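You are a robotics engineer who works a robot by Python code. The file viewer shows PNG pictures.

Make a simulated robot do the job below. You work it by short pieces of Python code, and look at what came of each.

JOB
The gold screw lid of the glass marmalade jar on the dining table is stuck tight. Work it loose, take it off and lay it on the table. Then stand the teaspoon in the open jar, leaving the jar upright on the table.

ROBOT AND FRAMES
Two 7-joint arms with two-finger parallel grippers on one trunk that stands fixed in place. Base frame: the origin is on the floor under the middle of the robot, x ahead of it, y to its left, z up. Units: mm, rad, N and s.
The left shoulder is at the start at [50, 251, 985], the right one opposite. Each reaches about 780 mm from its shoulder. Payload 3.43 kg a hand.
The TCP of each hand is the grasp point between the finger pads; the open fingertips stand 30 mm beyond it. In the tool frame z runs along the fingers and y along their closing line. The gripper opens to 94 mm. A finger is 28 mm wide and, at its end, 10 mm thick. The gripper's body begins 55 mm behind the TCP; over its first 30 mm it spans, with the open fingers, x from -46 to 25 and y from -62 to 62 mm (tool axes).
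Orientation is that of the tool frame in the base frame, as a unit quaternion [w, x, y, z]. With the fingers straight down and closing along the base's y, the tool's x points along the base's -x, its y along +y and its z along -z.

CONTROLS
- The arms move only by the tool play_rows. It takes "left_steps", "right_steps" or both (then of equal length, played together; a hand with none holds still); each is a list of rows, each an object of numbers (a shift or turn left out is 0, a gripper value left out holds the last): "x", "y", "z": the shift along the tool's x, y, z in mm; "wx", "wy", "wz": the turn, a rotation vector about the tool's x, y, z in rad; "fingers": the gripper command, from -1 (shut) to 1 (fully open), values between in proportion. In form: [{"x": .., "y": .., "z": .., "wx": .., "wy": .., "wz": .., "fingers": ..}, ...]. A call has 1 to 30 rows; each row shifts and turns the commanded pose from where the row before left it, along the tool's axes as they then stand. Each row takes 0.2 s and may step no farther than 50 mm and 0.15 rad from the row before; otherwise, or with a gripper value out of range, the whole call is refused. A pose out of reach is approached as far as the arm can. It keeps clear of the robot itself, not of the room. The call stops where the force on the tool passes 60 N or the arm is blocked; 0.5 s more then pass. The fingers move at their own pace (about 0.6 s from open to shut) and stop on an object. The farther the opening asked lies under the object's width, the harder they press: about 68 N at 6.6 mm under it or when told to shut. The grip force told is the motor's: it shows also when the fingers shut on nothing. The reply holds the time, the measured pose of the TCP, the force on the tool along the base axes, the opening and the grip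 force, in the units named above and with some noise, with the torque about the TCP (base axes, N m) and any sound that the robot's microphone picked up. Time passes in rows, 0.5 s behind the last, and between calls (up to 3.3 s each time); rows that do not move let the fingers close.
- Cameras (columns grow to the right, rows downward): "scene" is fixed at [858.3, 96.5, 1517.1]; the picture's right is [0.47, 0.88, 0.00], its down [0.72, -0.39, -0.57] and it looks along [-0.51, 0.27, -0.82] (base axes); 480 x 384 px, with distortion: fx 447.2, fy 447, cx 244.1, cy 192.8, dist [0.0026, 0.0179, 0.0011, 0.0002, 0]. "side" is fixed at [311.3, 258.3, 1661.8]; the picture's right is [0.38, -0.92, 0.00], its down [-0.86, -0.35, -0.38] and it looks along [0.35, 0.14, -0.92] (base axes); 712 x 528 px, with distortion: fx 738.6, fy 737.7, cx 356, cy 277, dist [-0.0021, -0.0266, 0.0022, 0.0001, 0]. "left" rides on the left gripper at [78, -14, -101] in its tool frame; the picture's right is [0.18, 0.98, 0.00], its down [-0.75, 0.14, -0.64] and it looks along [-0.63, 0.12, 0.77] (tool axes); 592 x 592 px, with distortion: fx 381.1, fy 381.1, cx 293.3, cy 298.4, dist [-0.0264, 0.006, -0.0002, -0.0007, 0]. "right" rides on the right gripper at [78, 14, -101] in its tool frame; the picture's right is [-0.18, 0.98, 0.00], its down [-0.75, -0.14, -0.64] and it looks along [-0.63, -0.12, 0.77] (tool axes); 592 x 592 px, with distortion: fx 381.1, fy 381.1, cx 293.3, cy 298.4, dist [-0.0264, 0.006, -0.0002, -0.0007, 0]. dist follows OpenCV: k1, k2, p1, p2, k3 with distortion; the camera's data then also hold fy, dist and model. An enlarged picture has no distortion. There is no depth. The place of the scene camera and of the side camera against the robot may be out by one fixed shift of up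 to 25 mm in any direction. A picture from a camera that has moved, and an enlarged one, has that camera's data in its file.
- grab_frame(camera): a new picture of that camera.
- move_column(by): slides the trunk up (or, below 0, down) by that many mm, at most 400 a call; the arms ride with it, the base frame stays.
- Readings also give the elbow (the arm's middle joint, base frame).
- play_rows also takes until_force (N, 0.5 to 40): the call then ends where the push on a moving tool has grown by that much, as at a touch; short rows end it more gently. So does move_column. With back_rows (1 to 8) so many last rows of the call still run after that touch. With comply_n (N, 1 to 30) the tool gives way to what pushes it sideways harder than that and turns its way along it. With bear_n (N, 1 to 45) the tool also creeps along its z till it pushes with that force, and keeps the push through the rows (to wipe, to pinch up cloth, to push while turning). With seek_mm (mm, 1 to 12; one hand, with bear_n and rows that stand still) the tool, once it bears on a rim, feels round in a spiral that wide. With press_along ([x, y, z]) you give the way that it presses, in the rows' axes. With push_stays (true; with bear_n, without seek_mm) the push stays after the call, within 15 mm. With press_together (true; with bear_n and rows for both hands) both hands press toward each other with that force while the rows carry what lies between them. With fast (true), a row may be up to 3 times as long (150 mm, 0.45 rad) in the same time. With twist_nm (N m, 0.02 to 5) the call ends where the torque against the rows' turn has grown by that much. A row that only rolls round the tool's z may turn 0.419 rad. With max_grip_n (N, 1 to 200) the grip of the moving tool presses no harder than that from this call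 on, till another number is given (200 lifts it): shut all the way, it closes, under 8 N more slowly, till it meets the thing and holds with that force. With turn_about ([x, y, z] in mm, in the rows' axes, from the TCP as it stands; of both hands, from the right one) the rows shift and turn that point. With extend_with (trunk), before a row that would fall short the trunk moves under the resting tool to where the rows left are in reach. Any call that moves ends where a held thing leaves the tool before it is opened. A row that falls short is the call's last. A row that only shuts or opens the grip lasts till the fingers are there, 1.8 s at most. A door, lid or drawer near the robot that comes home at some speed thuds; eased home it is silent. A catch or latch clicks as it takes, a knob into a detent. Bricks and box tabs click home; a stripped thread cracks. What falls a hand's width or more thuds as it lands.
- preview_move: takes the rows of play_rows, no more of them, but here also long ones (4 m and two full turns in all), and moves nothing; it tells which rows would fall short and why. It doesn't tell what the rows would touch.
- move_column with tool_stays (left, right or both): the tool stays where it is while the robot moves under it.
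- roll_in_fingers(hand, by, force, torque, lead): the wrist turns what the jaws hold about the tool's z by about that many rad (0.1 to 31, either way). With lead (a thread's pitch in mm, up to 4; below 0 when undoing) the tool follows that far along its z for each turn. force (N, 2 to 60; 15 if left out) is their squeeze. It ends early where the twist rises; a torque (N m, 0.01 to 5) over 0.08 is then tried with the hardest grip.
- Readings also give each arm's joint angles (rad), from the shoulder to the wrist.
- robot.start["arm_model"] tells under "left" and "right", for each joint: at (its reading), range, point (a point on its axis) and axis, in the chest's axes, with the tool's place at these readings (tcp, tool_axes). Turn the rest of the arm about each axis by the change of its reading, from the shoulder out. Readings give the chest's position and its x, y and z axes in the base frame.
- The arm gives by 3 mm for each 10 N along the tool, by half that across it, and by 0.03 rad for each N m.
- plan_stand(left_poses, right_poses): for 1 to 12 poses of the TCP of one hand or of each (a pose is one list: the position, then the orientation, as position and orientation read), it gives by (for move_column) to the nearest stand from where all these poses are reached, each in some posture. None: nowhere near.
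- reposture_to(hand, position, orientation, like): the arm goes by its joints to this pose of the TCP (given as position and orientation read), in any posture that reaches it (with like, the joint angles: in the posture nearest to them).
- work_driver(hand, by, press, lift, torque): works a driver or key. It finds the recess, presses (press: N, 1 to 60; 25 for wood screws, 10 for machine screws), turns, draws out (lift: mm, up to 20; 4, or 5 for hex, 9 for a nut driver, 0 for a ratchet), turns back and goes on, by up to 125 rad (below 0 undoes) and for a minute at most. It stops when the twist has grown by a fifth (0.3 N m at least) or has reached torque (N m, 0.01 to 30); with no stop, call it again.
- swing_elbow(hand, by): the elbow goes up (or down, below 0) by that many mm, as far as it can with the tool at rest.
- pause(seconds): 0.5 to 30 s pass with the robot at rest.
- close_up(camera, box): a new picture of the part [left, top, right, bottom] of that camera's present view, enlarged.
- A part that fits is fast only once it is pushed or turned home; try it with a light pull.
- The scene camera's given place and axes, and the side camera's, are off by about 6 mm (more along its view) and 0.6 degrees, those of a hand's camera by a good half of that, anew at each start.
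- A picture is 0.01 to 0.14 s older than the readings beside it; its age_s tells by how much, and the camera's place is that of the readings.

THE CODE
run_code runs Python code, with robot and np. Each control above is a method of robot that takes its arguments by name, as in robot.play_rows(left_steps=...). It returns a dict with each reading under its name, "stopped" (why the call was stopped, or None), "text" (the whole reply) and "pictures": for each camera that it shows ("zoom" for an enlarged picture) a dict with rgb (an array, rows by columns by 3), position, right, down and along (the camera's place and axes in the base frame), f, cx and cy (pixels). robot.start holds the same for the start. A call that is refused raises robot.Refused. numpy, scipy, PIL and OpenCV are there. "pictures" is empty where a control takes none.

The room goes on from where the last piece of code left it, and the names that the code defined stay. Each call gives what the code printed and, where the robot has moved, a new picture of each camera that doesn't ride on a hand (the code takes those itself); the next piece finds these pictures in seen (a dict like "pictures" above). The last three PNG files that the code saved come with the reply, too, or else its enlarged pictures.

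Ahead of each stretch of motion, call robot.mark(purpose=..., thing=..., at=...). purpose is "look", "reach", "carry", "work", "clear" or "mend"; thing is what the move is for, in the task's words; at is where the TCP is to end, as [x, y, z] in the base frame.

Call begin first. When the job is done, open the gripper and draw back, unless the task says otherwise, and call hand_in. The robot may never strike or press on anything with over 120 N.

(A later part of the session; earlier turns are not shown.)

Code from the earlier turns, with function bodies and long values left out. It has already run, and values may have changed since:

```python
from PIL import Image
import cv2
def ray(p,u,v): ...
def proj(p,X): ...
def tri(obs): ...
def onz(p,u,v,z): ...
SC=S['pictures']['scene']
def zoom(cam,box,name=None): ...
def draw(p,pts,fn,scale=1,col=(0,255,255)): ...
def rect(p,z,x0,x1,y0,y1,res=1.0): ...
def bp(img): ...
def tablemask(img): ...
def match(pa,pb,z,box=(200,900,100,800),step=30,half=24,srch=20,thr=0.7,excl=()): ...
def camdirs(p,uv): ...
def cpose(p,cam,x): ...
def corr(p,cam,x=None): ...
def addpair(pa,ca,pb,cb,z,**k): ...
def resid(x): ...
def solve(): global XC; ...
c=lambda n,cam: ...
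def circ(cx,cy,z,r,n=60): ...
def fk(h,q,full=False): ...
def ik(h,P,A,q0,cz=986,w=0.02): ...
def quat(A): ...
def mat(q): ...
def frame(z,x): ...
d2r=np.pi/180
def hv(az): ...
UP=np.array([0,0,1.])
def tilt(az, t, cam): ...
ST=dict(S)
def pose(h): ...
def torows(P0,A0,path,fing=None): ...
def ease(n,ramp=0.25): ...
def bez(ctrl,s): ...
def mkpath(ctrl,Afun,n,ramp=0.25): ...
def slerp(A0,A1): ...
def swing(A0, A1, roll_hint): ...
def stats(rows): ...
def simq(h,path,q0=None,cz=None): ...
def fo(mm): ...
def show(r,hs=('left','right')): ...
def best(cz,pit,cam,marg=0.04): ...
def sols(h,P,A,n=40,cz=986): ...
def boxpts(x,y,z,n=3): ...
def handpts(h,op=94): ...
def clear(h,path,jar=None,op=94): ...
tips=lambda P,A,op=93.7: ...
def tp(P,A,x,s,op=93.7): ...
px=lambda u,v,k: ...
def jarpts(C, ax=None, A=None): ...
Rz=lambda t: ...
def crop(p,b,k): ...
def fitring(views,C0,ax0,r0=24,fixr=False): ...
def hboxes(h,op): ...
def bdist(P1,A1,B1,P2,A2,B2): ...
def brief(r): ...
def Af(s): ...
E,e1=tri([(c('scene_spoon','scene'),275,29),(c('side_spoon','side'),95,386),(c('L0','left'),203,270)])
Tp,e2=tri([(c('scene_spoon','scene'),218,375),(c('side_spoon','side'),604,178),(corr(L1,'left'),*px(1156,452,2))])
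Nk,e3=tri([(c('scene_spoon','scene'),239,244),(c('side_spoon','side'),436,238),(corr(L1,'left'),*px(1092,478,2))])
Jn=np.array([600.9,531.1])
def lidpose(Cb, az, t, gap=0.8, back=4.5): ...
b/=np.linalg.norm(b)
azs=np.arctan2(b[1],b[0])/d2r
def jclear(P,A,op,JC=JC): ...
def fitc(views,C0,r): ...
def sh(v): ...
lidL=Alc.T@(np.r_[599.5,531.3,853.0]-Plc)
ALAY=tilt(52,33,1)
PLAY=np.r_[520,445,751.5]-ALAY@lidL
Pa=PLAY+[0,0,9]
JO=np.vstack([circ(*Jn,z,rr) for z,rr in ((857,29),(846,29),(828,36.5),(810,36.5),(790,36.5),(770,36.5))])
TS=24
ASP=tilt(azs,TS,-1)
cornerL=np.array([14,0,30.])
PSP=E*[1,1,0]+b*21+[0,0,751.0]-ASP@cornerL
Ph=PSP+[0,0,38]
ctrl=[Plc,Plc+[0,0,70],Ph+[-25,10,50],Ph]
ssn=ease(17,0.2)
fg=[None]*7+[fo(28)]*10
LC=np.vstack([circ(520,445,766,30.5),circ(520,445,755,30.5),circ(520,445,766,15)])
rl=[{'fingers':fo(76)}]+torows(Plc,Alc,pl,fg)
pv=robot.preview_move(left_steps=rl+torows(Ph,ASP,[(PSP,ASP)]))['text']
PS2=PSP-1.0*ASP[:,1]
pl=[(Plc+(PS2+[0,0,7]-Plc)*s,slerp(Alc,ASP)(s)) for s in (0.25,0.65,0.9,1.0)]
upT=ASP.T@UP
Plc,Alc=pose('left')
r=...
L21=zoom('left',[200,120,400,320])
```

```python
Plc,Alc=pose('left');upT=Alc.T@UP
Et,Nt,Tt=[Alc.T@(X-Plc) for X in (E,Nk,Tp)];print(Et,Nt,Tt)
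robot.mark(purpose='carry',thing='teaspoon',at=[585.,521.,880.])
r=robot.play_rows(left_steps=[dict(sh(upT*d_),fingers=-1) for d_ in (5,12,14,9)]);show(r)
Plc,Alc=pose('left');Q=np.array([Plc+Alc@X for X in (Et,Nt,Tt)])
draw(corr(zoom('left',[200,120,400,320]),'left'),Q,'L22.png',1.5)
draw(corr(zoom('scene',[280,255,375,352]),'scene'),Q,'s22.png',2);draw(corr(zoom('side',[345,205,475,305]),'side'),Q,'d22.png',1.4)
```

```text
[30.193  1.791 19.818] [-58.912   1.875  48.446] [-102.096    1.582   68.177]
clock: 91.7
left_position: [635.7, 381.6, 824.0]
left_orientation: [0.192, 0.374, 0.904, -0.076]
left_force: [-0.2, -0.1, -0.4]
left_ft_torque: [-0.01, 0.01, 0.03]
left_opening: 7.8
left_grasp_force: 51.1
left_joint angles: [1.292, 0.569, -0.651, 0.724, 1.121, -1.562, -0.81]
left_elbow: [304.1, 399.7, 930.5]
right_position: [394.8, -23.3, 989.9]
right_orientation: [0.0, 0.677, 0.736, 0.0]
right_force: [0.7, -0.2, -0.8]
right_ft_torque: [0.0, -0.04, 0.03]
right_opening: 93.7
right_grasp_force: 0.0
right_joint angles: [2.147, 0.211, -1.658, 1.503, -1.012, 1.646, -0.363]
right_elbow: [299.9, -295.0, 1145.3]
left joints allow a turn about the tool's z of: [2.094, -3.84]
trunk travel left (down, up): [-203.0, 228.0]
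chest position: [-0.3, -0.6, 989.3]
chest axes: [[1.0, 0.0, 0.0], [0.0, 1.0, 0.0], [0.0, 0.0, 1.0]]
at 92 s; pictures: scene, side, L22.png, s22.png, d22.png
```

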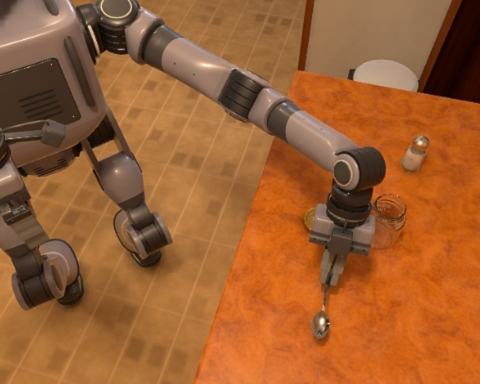

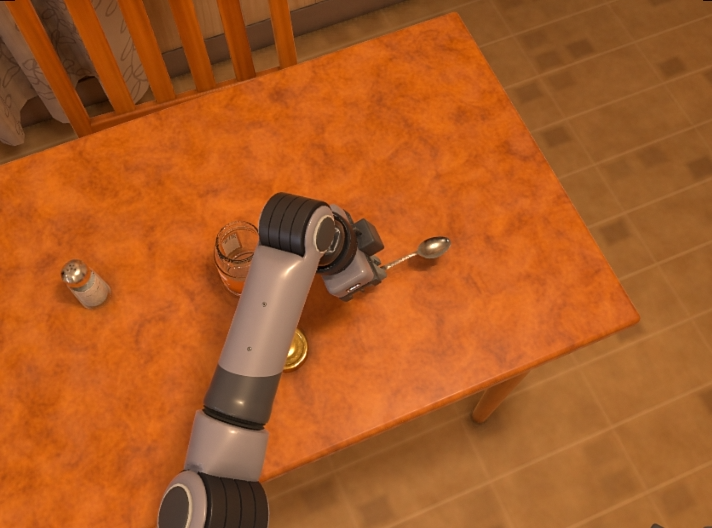

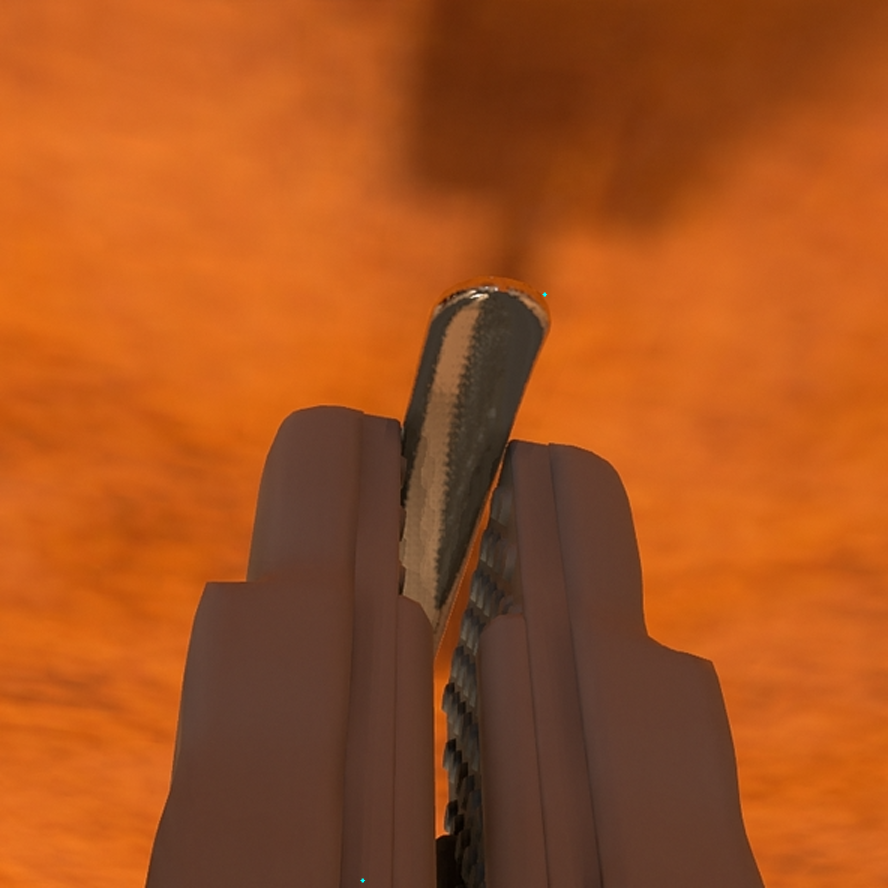

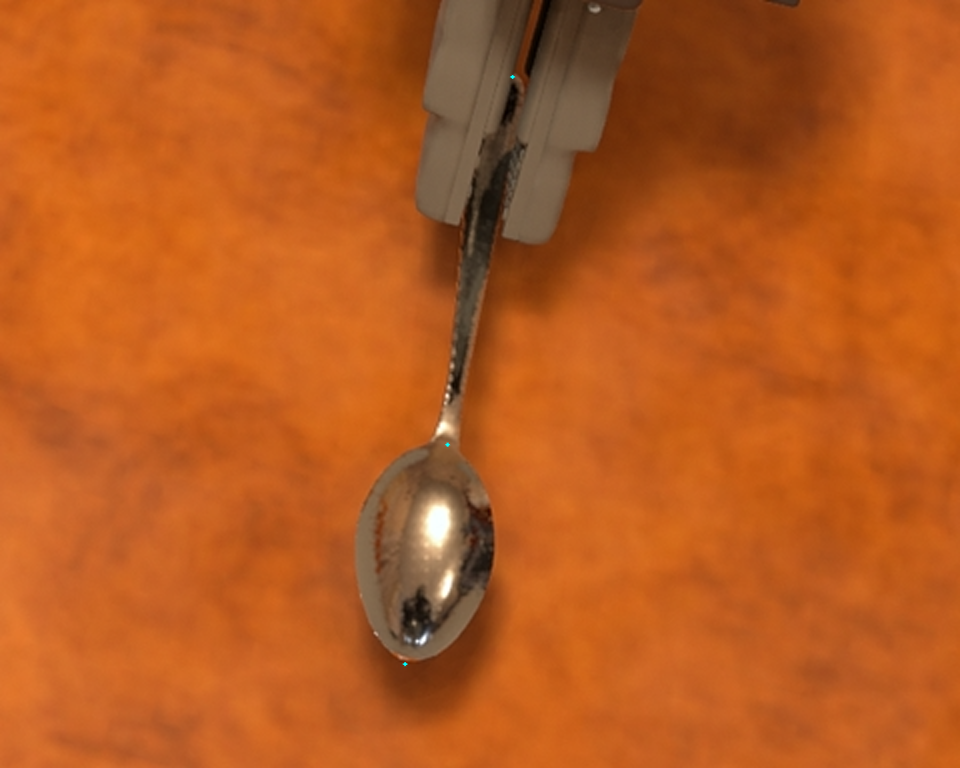

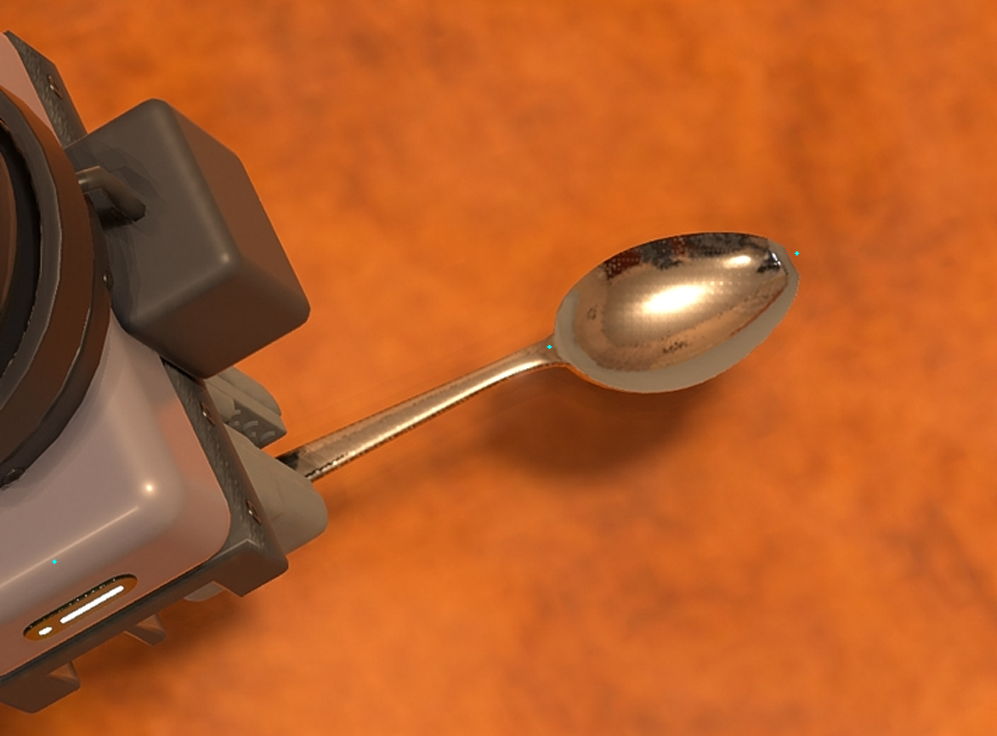

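```python
Et[1]=Nt[1]=Tt[1]=0.3
Jn=np.array([599.8,531.6]);AZ=30
ch=(Et-Tt)/np.linalg.norm(Et-Tt)
from scipy.optimize import brentq
tin=brentq(lambda t:(tilt(AZ,t,1)@ch)@hv(AZ)-np.sin(9.6*d2r),30,79);AIN=tilt(AZ,tin,1);print(tin)
tipxy=Jn-3*hv(AZ)[:2]
Pov=np.r_[tipxy,872]-AIN@Tt;Pin=np.r_[tipxy,755]-AIN@Tt
ctrl=[Plc,Plc+[-10,10,95],Pov+[5,-55,22],Pov+[0,0,18],Pov]
pl=[(bez(ctrl,s),slerp(Alc,AIN)(min(1,s/0.97))) for s in ease(21,0.2)]
SPT=np.array([Tt+(Et-Tt)*k for k in np.linspace(0,1,12)])
def spclear(P,A):
    W=SPT@A.T+P;return round(np.hypot(np.maximum(np.linalg.norm(W[:,:2]-Jn,axis=1)-36-15,0),np.maximum(W[:,2]-857,0)).min()),round(W[:,2].min())
print([(spclear(P,A),jclear(P,A,8,JO)[1]) for P,A in pl]);print(Pov,Pin,jclear(Pin,AIN,20,JO))
rl=torows(Plc,Alc,pl,[-1]*len(pl));print(stats(rl));print(simq('left',pl+[(Pin,AIN)])[[0,5,10,15,20,21]].round(2))
pv=robot.preview_move(left_steps=rl+torows(Pov,AIN,[(Pin,AIN)]))['text'];print(pv)
if 'every row' in pv and stats(rl)[2]<0.15 and min(spclear(P,A)[0] for P,A in pl)>=12:
    robot.mark(purpose='carry',thing='teaspoon',at=[float(v) for v in Pin])
    r=robot.play_rows(left_steps=rl);show(r)
    Plc,Alc=pose('left');Q=np.vstack([[Plc+Alc@X for X in (Et,Nt,Tt)],circ(*Jn,856.5,25,30)])
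    draw(corr(robot.grab_frame(camera='left')['pictures']['left'],'left'),Q,'L23.png',1.5)
    draw(corr(zoom('scene',[335,135,465,255],'s23'),'scene'),Q,'s23.png',2.2);draw(corr(zoom('side',[160,165,310,305],'d23'),'side'),Q,'d23.png',1.5)
```

```text
60.319726695114355
[((86, 797), np.float64(47.2)), ((83, 805), np.float64(48.5)), ((78, 819), np.float64(56.1)), ((70, 830), np.float64(74.2)), ((58, 843), np.float64(100.8)), ((54, 855), np.float64(123.0)), ((60, 865), np.float64(135.4)), ((72, 873), np.float64(145.4)), ((81, 879), np.float64(154.0)), ((83, 884), np.float64(162.7)), ((79, 887), np.float64(168.0)), ((70, 889), np.float64(168.6)), ((56, 889), np.float64(168.2)), ((40, 888), np.float64(165.6)), ((29, 885), np.float64(160.2)), ((26, 883), np.float64(154.3)), ((22, 879), np.float64(148.0)), ((19, 876), np.float64(142.3)), ((17, 874), np.float64(137.7)), ((16, 873), np.float64(136.4)), ((15, 872), np.float64(135.9))]
[589.536 526.02  994.46 ] [589.536 526.02  877.46 ] (np.float64(4.8), np.float64(50.7))
(21, np.float64(23.3), np.float64(0.135))
[[ 1.29  0.57 -0.66  0.73  1.12 -1.56 -0.82  0.  ]
 [ 1.47  0.62 -0.81  0.85  0.99 -1.72 -1.13  0.  ]
 [ 1.58  0.77 -0.96  1.08  0.85 -1.72 -1.64  0.  ]
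 [ 1.53  1.03 -1.05  1.39  0.76 -1.45 -2.1   0.  ]
 [ 1.46  1.15 -1.09  1.52  0.72 -1.23 -2.29  0.  ]
 [ 1.22  1.2  -1.17  1.58  0.55 -1.02 -2.03  0.  ]]
every row is in reach
clock: 96.1
left_position: [591.3, 526.3, 993.0]
left_orientation: [-0.128, 0.835, 0.225, 0.486]
left_force: [0.1, -0.3, -0.4]
left_ft_torque: [0.02, 0.02, 0.02]
left_opening: 7.8
left_grasp_force: 51.1
left_joint angles: [1.431, 1.147, -1.056, 1.518, 0.714, -1.225, -2.292]
left_elbow: [186.2, 515.5, 980.9]
right_position: [394.9, -23.3, 989.9]
right_orientation: [0.0, 0.677, 0.736, 0.0]
right_force: [-0.7, 0.2, 0.5]
right_ft_torque: [0.01, 0.01, -0.02]
right_opening: 93.7
right_grasp_force: 0.0
right_joint angles: [2.143, 0.211, -1.662, 1.51, -1.016, 1.641, -0.361]
right_elbow: [300.5, -295.4, 1148.6]
left joints allow a turn about the tool's z of: [0.698, -6.283]
trunk travel left (down, up): [-203.0, 228.0]
chest position: [0.5, 0.1, 990.8]
chest axes: [[1.0, 0.0, 0.0001], [0.0, 1.0, -0.0001], [-0.0001, 0.0001, 1.0]]
at 96 s; pictures: scene, side, L23.png, s23.png, d23.png
```

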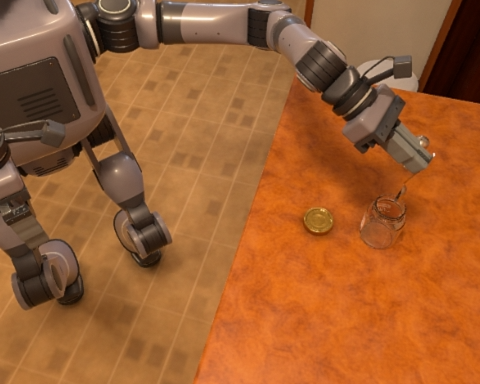

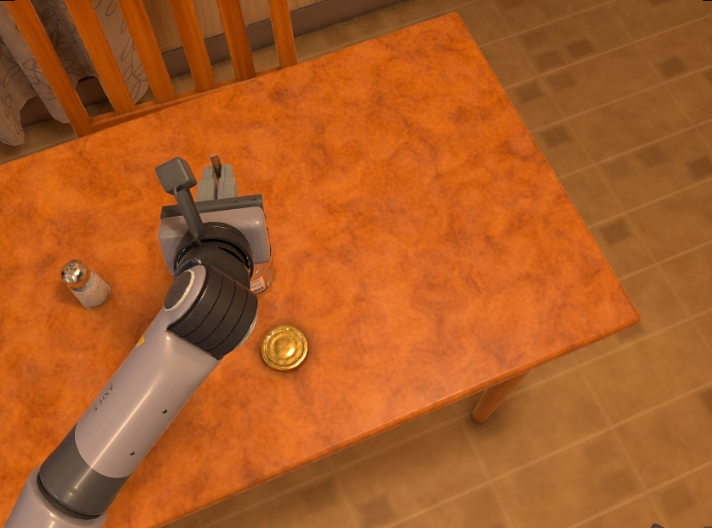

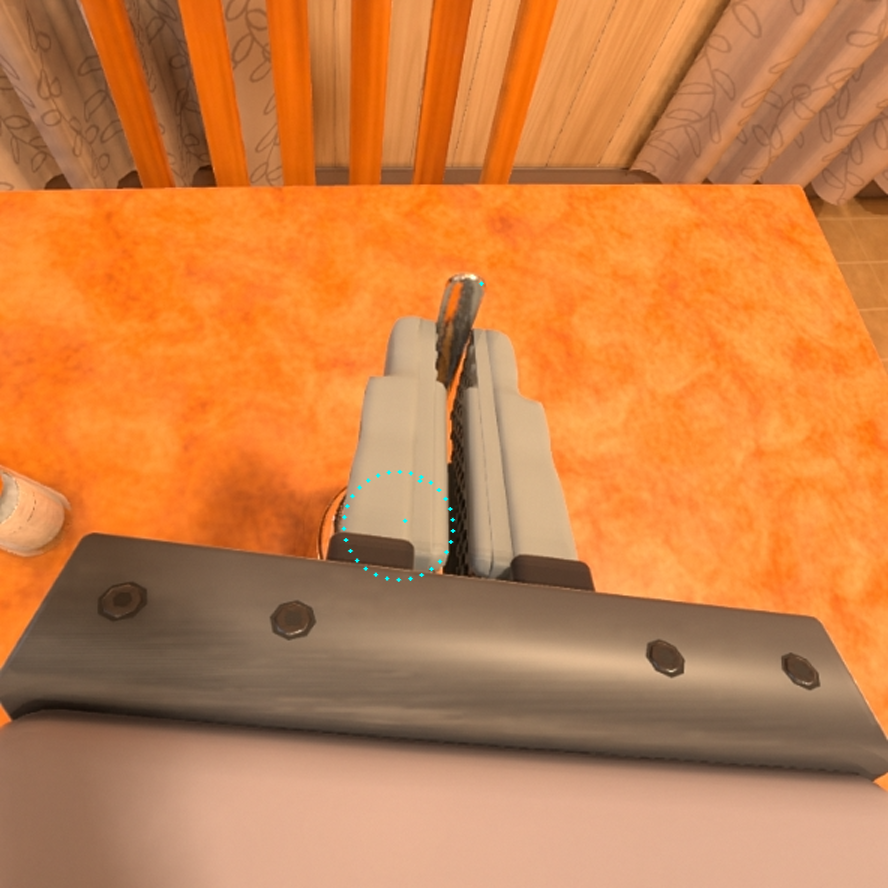

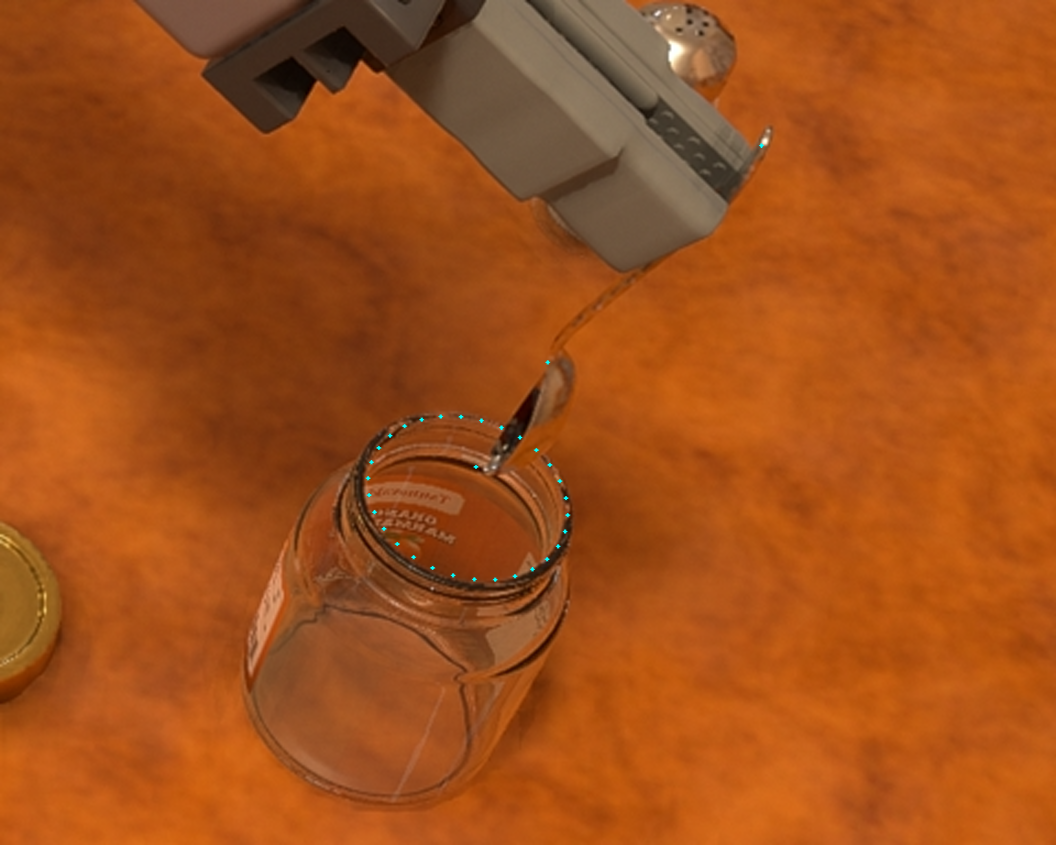

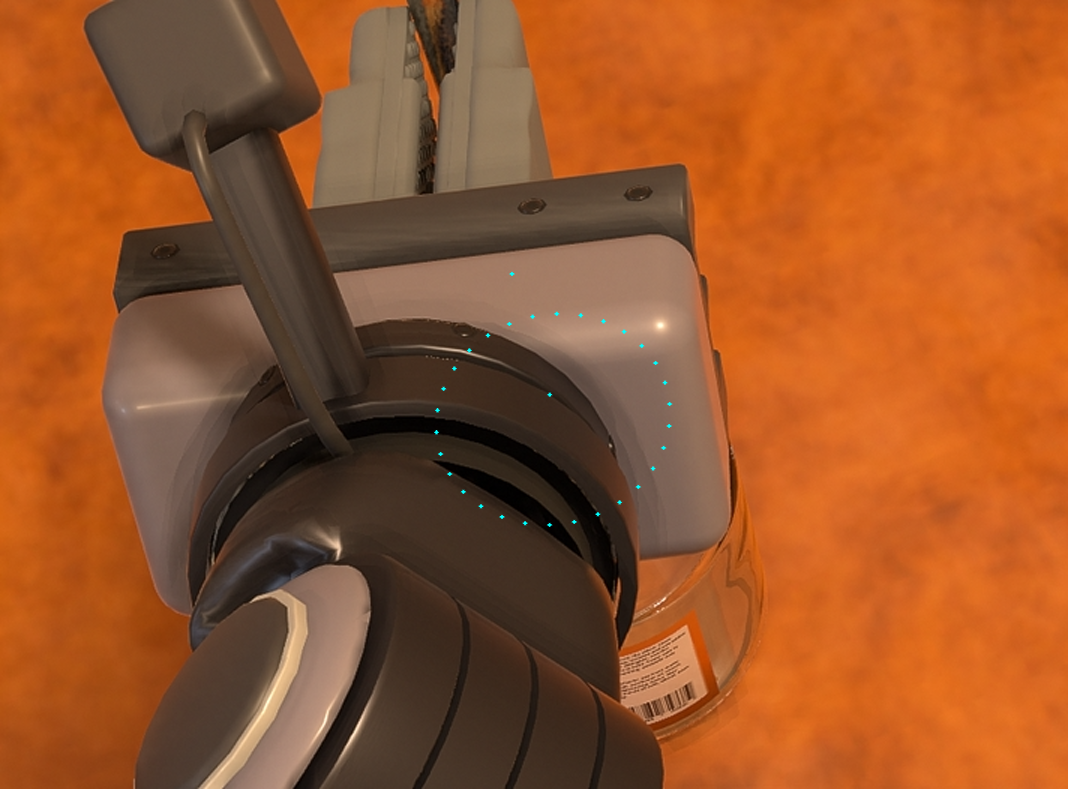

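```python
Pin2=Pin-3.0*hv(AZ)
RIM=np.vstack([circ(*(Jn-1*hv(AZ)[:2]),z,rr) for z in (856.5,852,848) for rr in (25,27.5)])
print([jclear(Pin2+[0,0,dz_],AIN,op,RIM)[0] for dz_ in (0,-3) for op in (8,17)])
Pm=Pin2+[0,0,12]
pl=[(bez([Plc,np.r_[Pin2[:2],Plc[2]-25],Pm],s),slerp(Alc,AIN)(min(1,2*s))) for s in ease(8,0.3)]
r=robot.play_rows(left_steps=torows(Plc,Alc,pl,[-1]*8));ST.update(r);print(r['left_position'],r['left_force'],r['stopped'],Pm)
upT=AIN.T@UP
if np.linalg.norm(r['left_force'])<2.5:
    r=robot.play_rows(left_steps=[dict(sh(-upT*d_),fingers=-1) for d_ in (3,3,2,2,2,2,2,1.5,1.5)],until_force=2.0);show(r)
Plc,Alc=pose('left');print('tip',Plc+Alc@Tt)
Q=np.array([Plc+Alc@X for X in (Et,Nt,Tt)])
draw(corr(zoom('scene',[340,170,440,255]),'scene'),Q,'s24.png',2.2)
Image.fromarray(robot.grab_frame(camera='left')['pictures']['left']['rgb']).resize((888,888)).save('L24.png')
```

```text
[np.float64(6.9), np.float64(3.7), np.float64(4.5), np.float64(2.3)]
[586.4, 523.2, 889.5] [-0.3, -0.2, 0.9] None [586.938 524.52  889.46 ]
clock: 100.3
left_position: [585.8, 525.0, 875.8]
left_orientation: [-0.13, 0.837, 0.223, 0.483]
left_force: [0.1, 0.9, 0.3]
left_ft_torque: [0.03, -0.03, 0.0]
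left_opening: 7.8
left_grasp_force: 51.1
left_joint angles: [1.175, 1.208, -1.126, 1.593, 0.546, -1.026, -2.037]
left_elbow: [167.2, 524.4, 950.4]
right_position: [394.8, -23.3, 989.8]
right_orientation: [0.0, 0.677, 0.736, 0.0]
right_force: [-0.4, -0.3, -0.3]
right_ft_torque: [-0.01, -0.04, -0.01]
right_opening: 93.7
right_grasp_force: 0.0
right_joint angles: [2.143, 0.211, -1.662, 1.51, -1.016, 1.641, -0.36]
right_elbow: [300.5, -295.4, 1148.6]
left joints allow a turn about the tool's z of: [1.047, -6.283]
trunk travel left (down, up): [-206.0, 225.0]
chest position: [0.5, 0.0, 990.8]
chest axes: [[1.0, 0.0, 0.0], [0.0, 1.0, 0.0], [0.0, 0.0, 1.0]]
stopped in row 8 (left hand): the force on the tool changed by as much as was asked; the commanded pose now lies on the row's line, as far along as the tool got
tip [592.762 528.97  753.295]
at 100 s; pictures: scene, side, s24.png, L24.png
```

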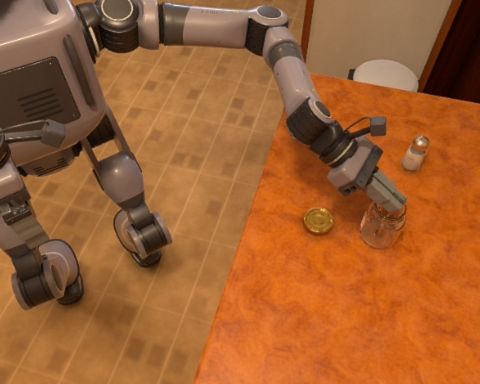

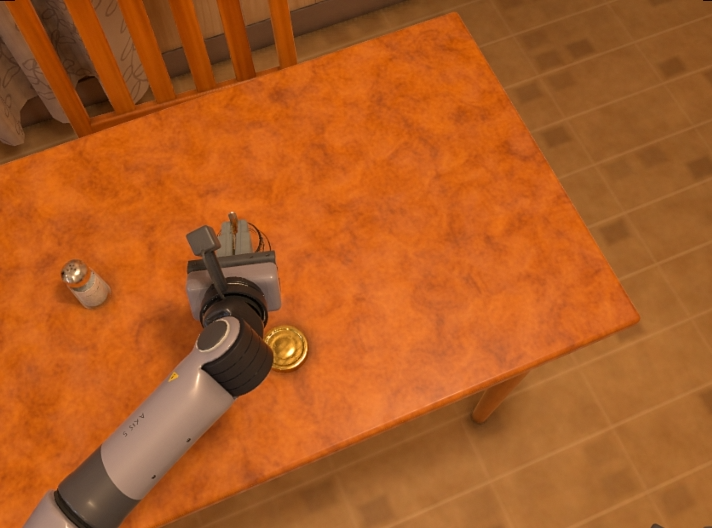

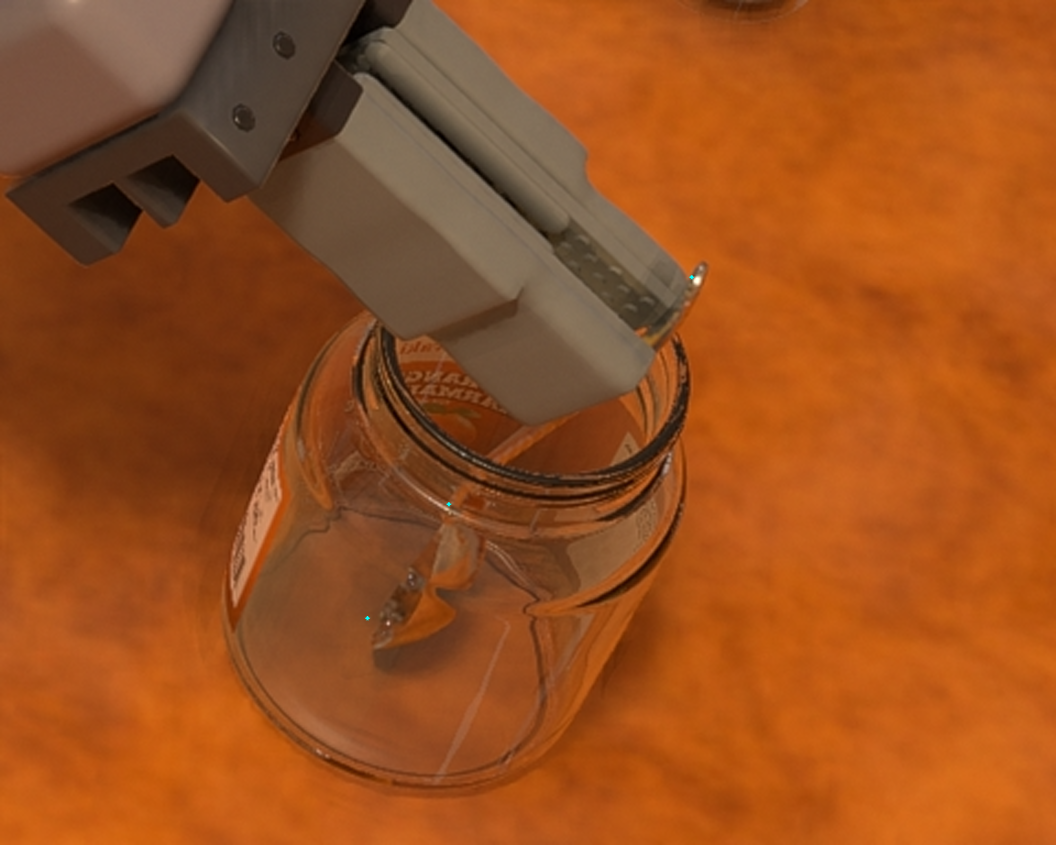

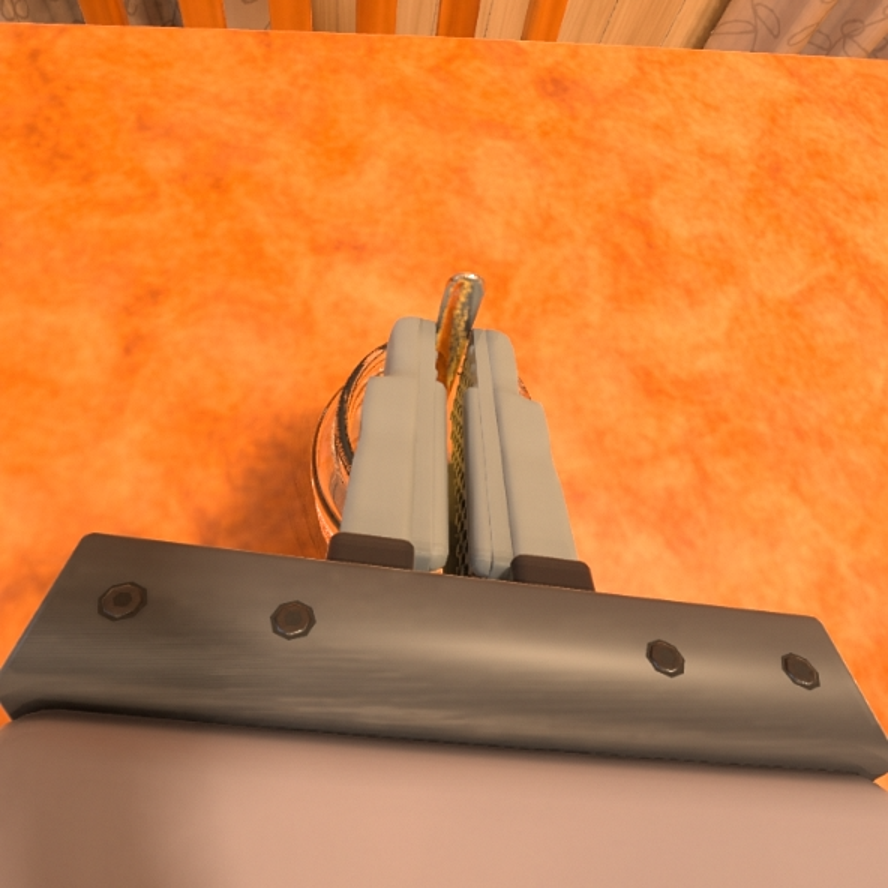

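```python
Pend=Plc-115*hv(AZ)+[0,0,115]
pl=[(bez([Plc,Plc+[0,0,40]-22*hv(AZ),Pend],s),Alc) for s in ease(9,0.3)]
print([jclear(P,A,16 if i<4 else 94,RIM)[0] for i,(P,A) in enumerate(pl)])
rl=[{'fingers':fo(15)},{},{}]+torows(Plc,Alc,pl,[None]*4+[1]*5)
robot.mark(purpose='clear',thing='teaspoon',at=[float(v) for v in Pend])
r=robot.play_rows(left_steps=rl);show(r)
f1=zoom('scene',[295,170,435,265]);f2=zoom('side',[180,190,340,385]);f3=robot.grab_frame(camera='left')['pictures']['left']
for i,(f_,k) in enumerate(((f1,2.2),(f2,1.5),(f3,1.5))): Image.fromarray(cv2.resize(f_['rgb'],None,fx=k,fy=k,interpolation=cv2.INTER_CUBIC)).save('f%d.png'%i)
```

```text
[np.float64(3.6), np.float64(5.6), np.float64(15.8), np.float64(32.0), np.float64(62.0), np.float64(87.9), np.float64(116.0), np.float64(134.7), np.float64(141.2)]
clock: 103.3
left_position: [486.3, 466.7, 989.4]
left_orientation: [-0.13, 0.836, 0.223, 0.485]
left_force: [0.6, -0.6, -0.2]
left_ft_torque: [-0.03, -0.03, 0.03]
left_opening: 93.3
left_grasp_force: 0.0
left_joint angles: [1.339, 1.388, -0.977, 2.063, 0.75, -1.447, -2.049]
left_elbow: [124.1, 541.3, 986.4]
right_position: [394.8, -23.3, 989.8]
right_orientation: [0.0, 0.677, 0.736, 0.0]
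right_force: [0.8, 0.5, 0.5]
right_ft_torque: [0.02, -0.02, 0.02]
right_opening: 93.7
right_grasp_force: 0.2
right_joint angles: [2.143, 0.211, -1.662, 1.51, -1.016, 1.641, -0.361]
right_elbow: [300.5, -295.4, 1148.6]
left joints allow a turn about the tool's z of: [0.873, -6.283]
trunk travel left (down, up): [-206.0, 225.0]
chest position: [0.5, 0.0, 990.8]
chest axes: [[1.0, 0.0, 0.0], [0.0, 1.0, 0.0], [0.0, 0.0, 1.0]]
at 103 s; pictures: scene, side, f0.png, f1.png, f2.png
```

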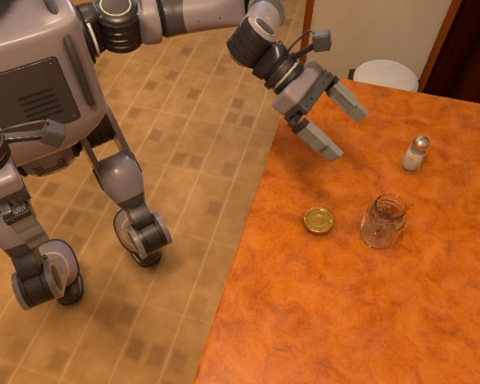

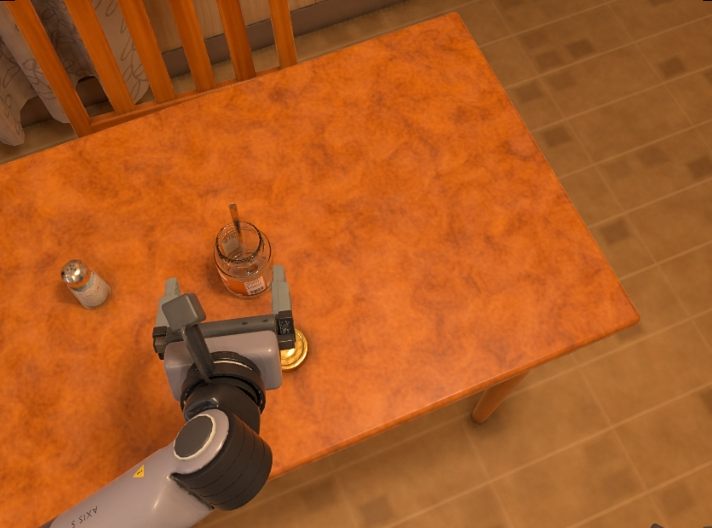

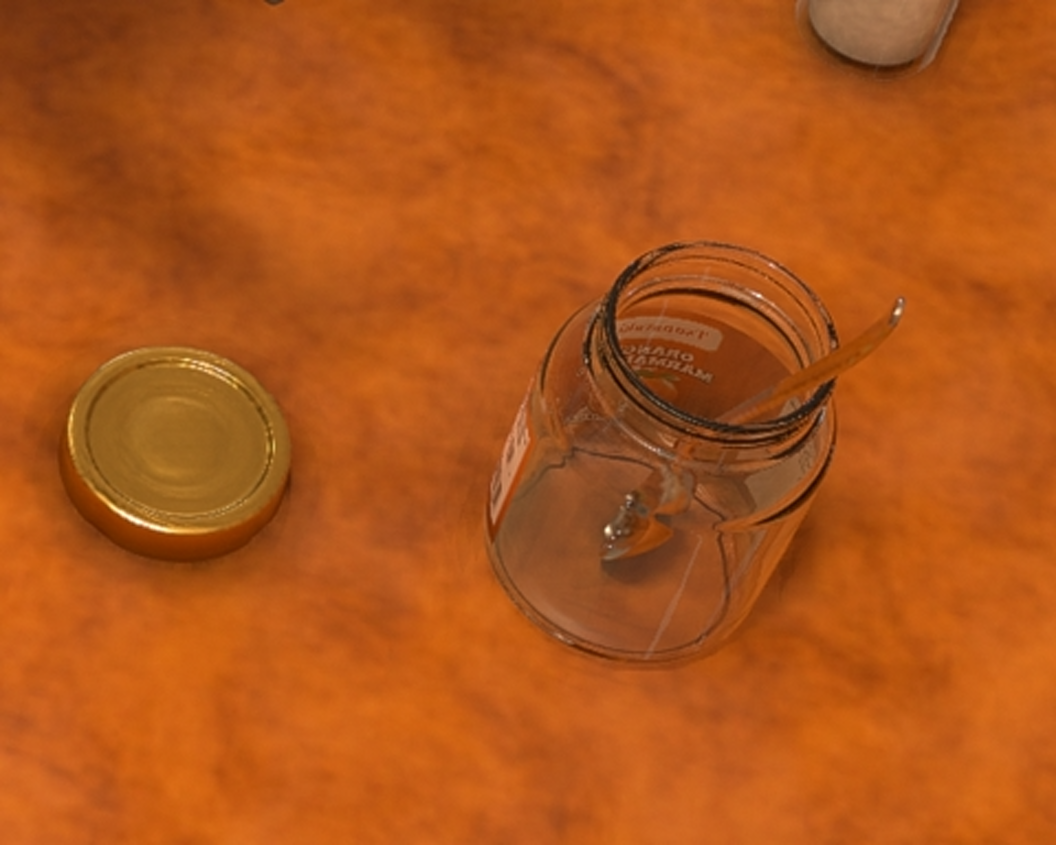

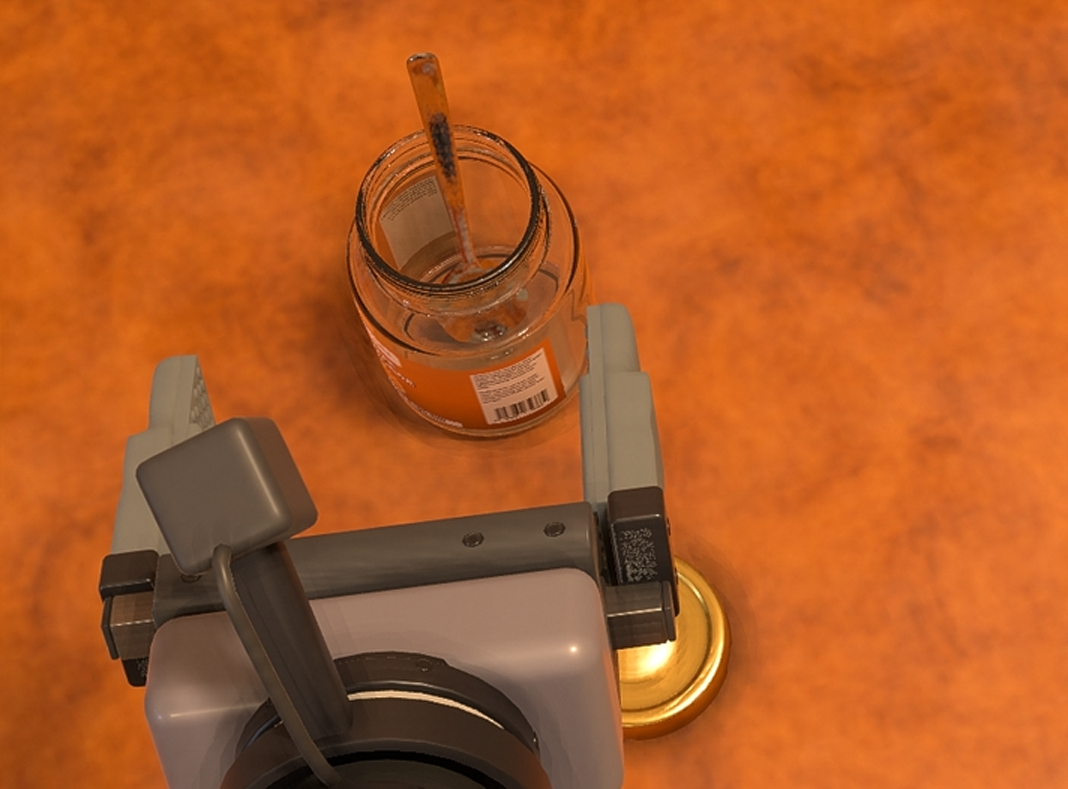

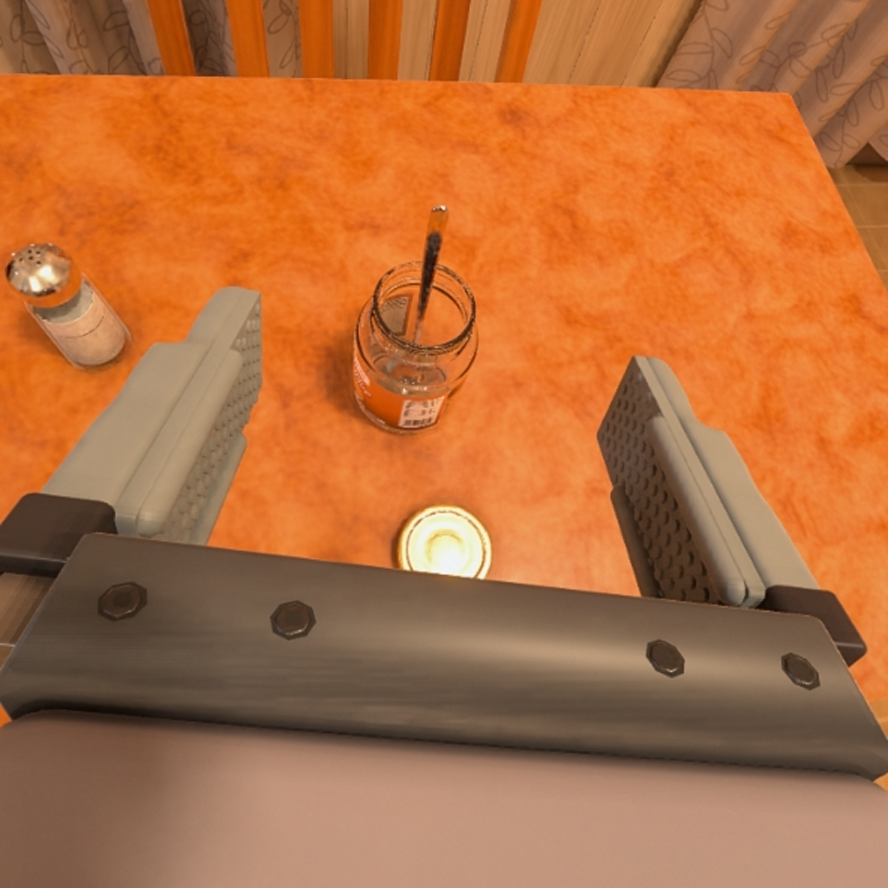

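Request:
hand_in()

```text
Handed in.
```

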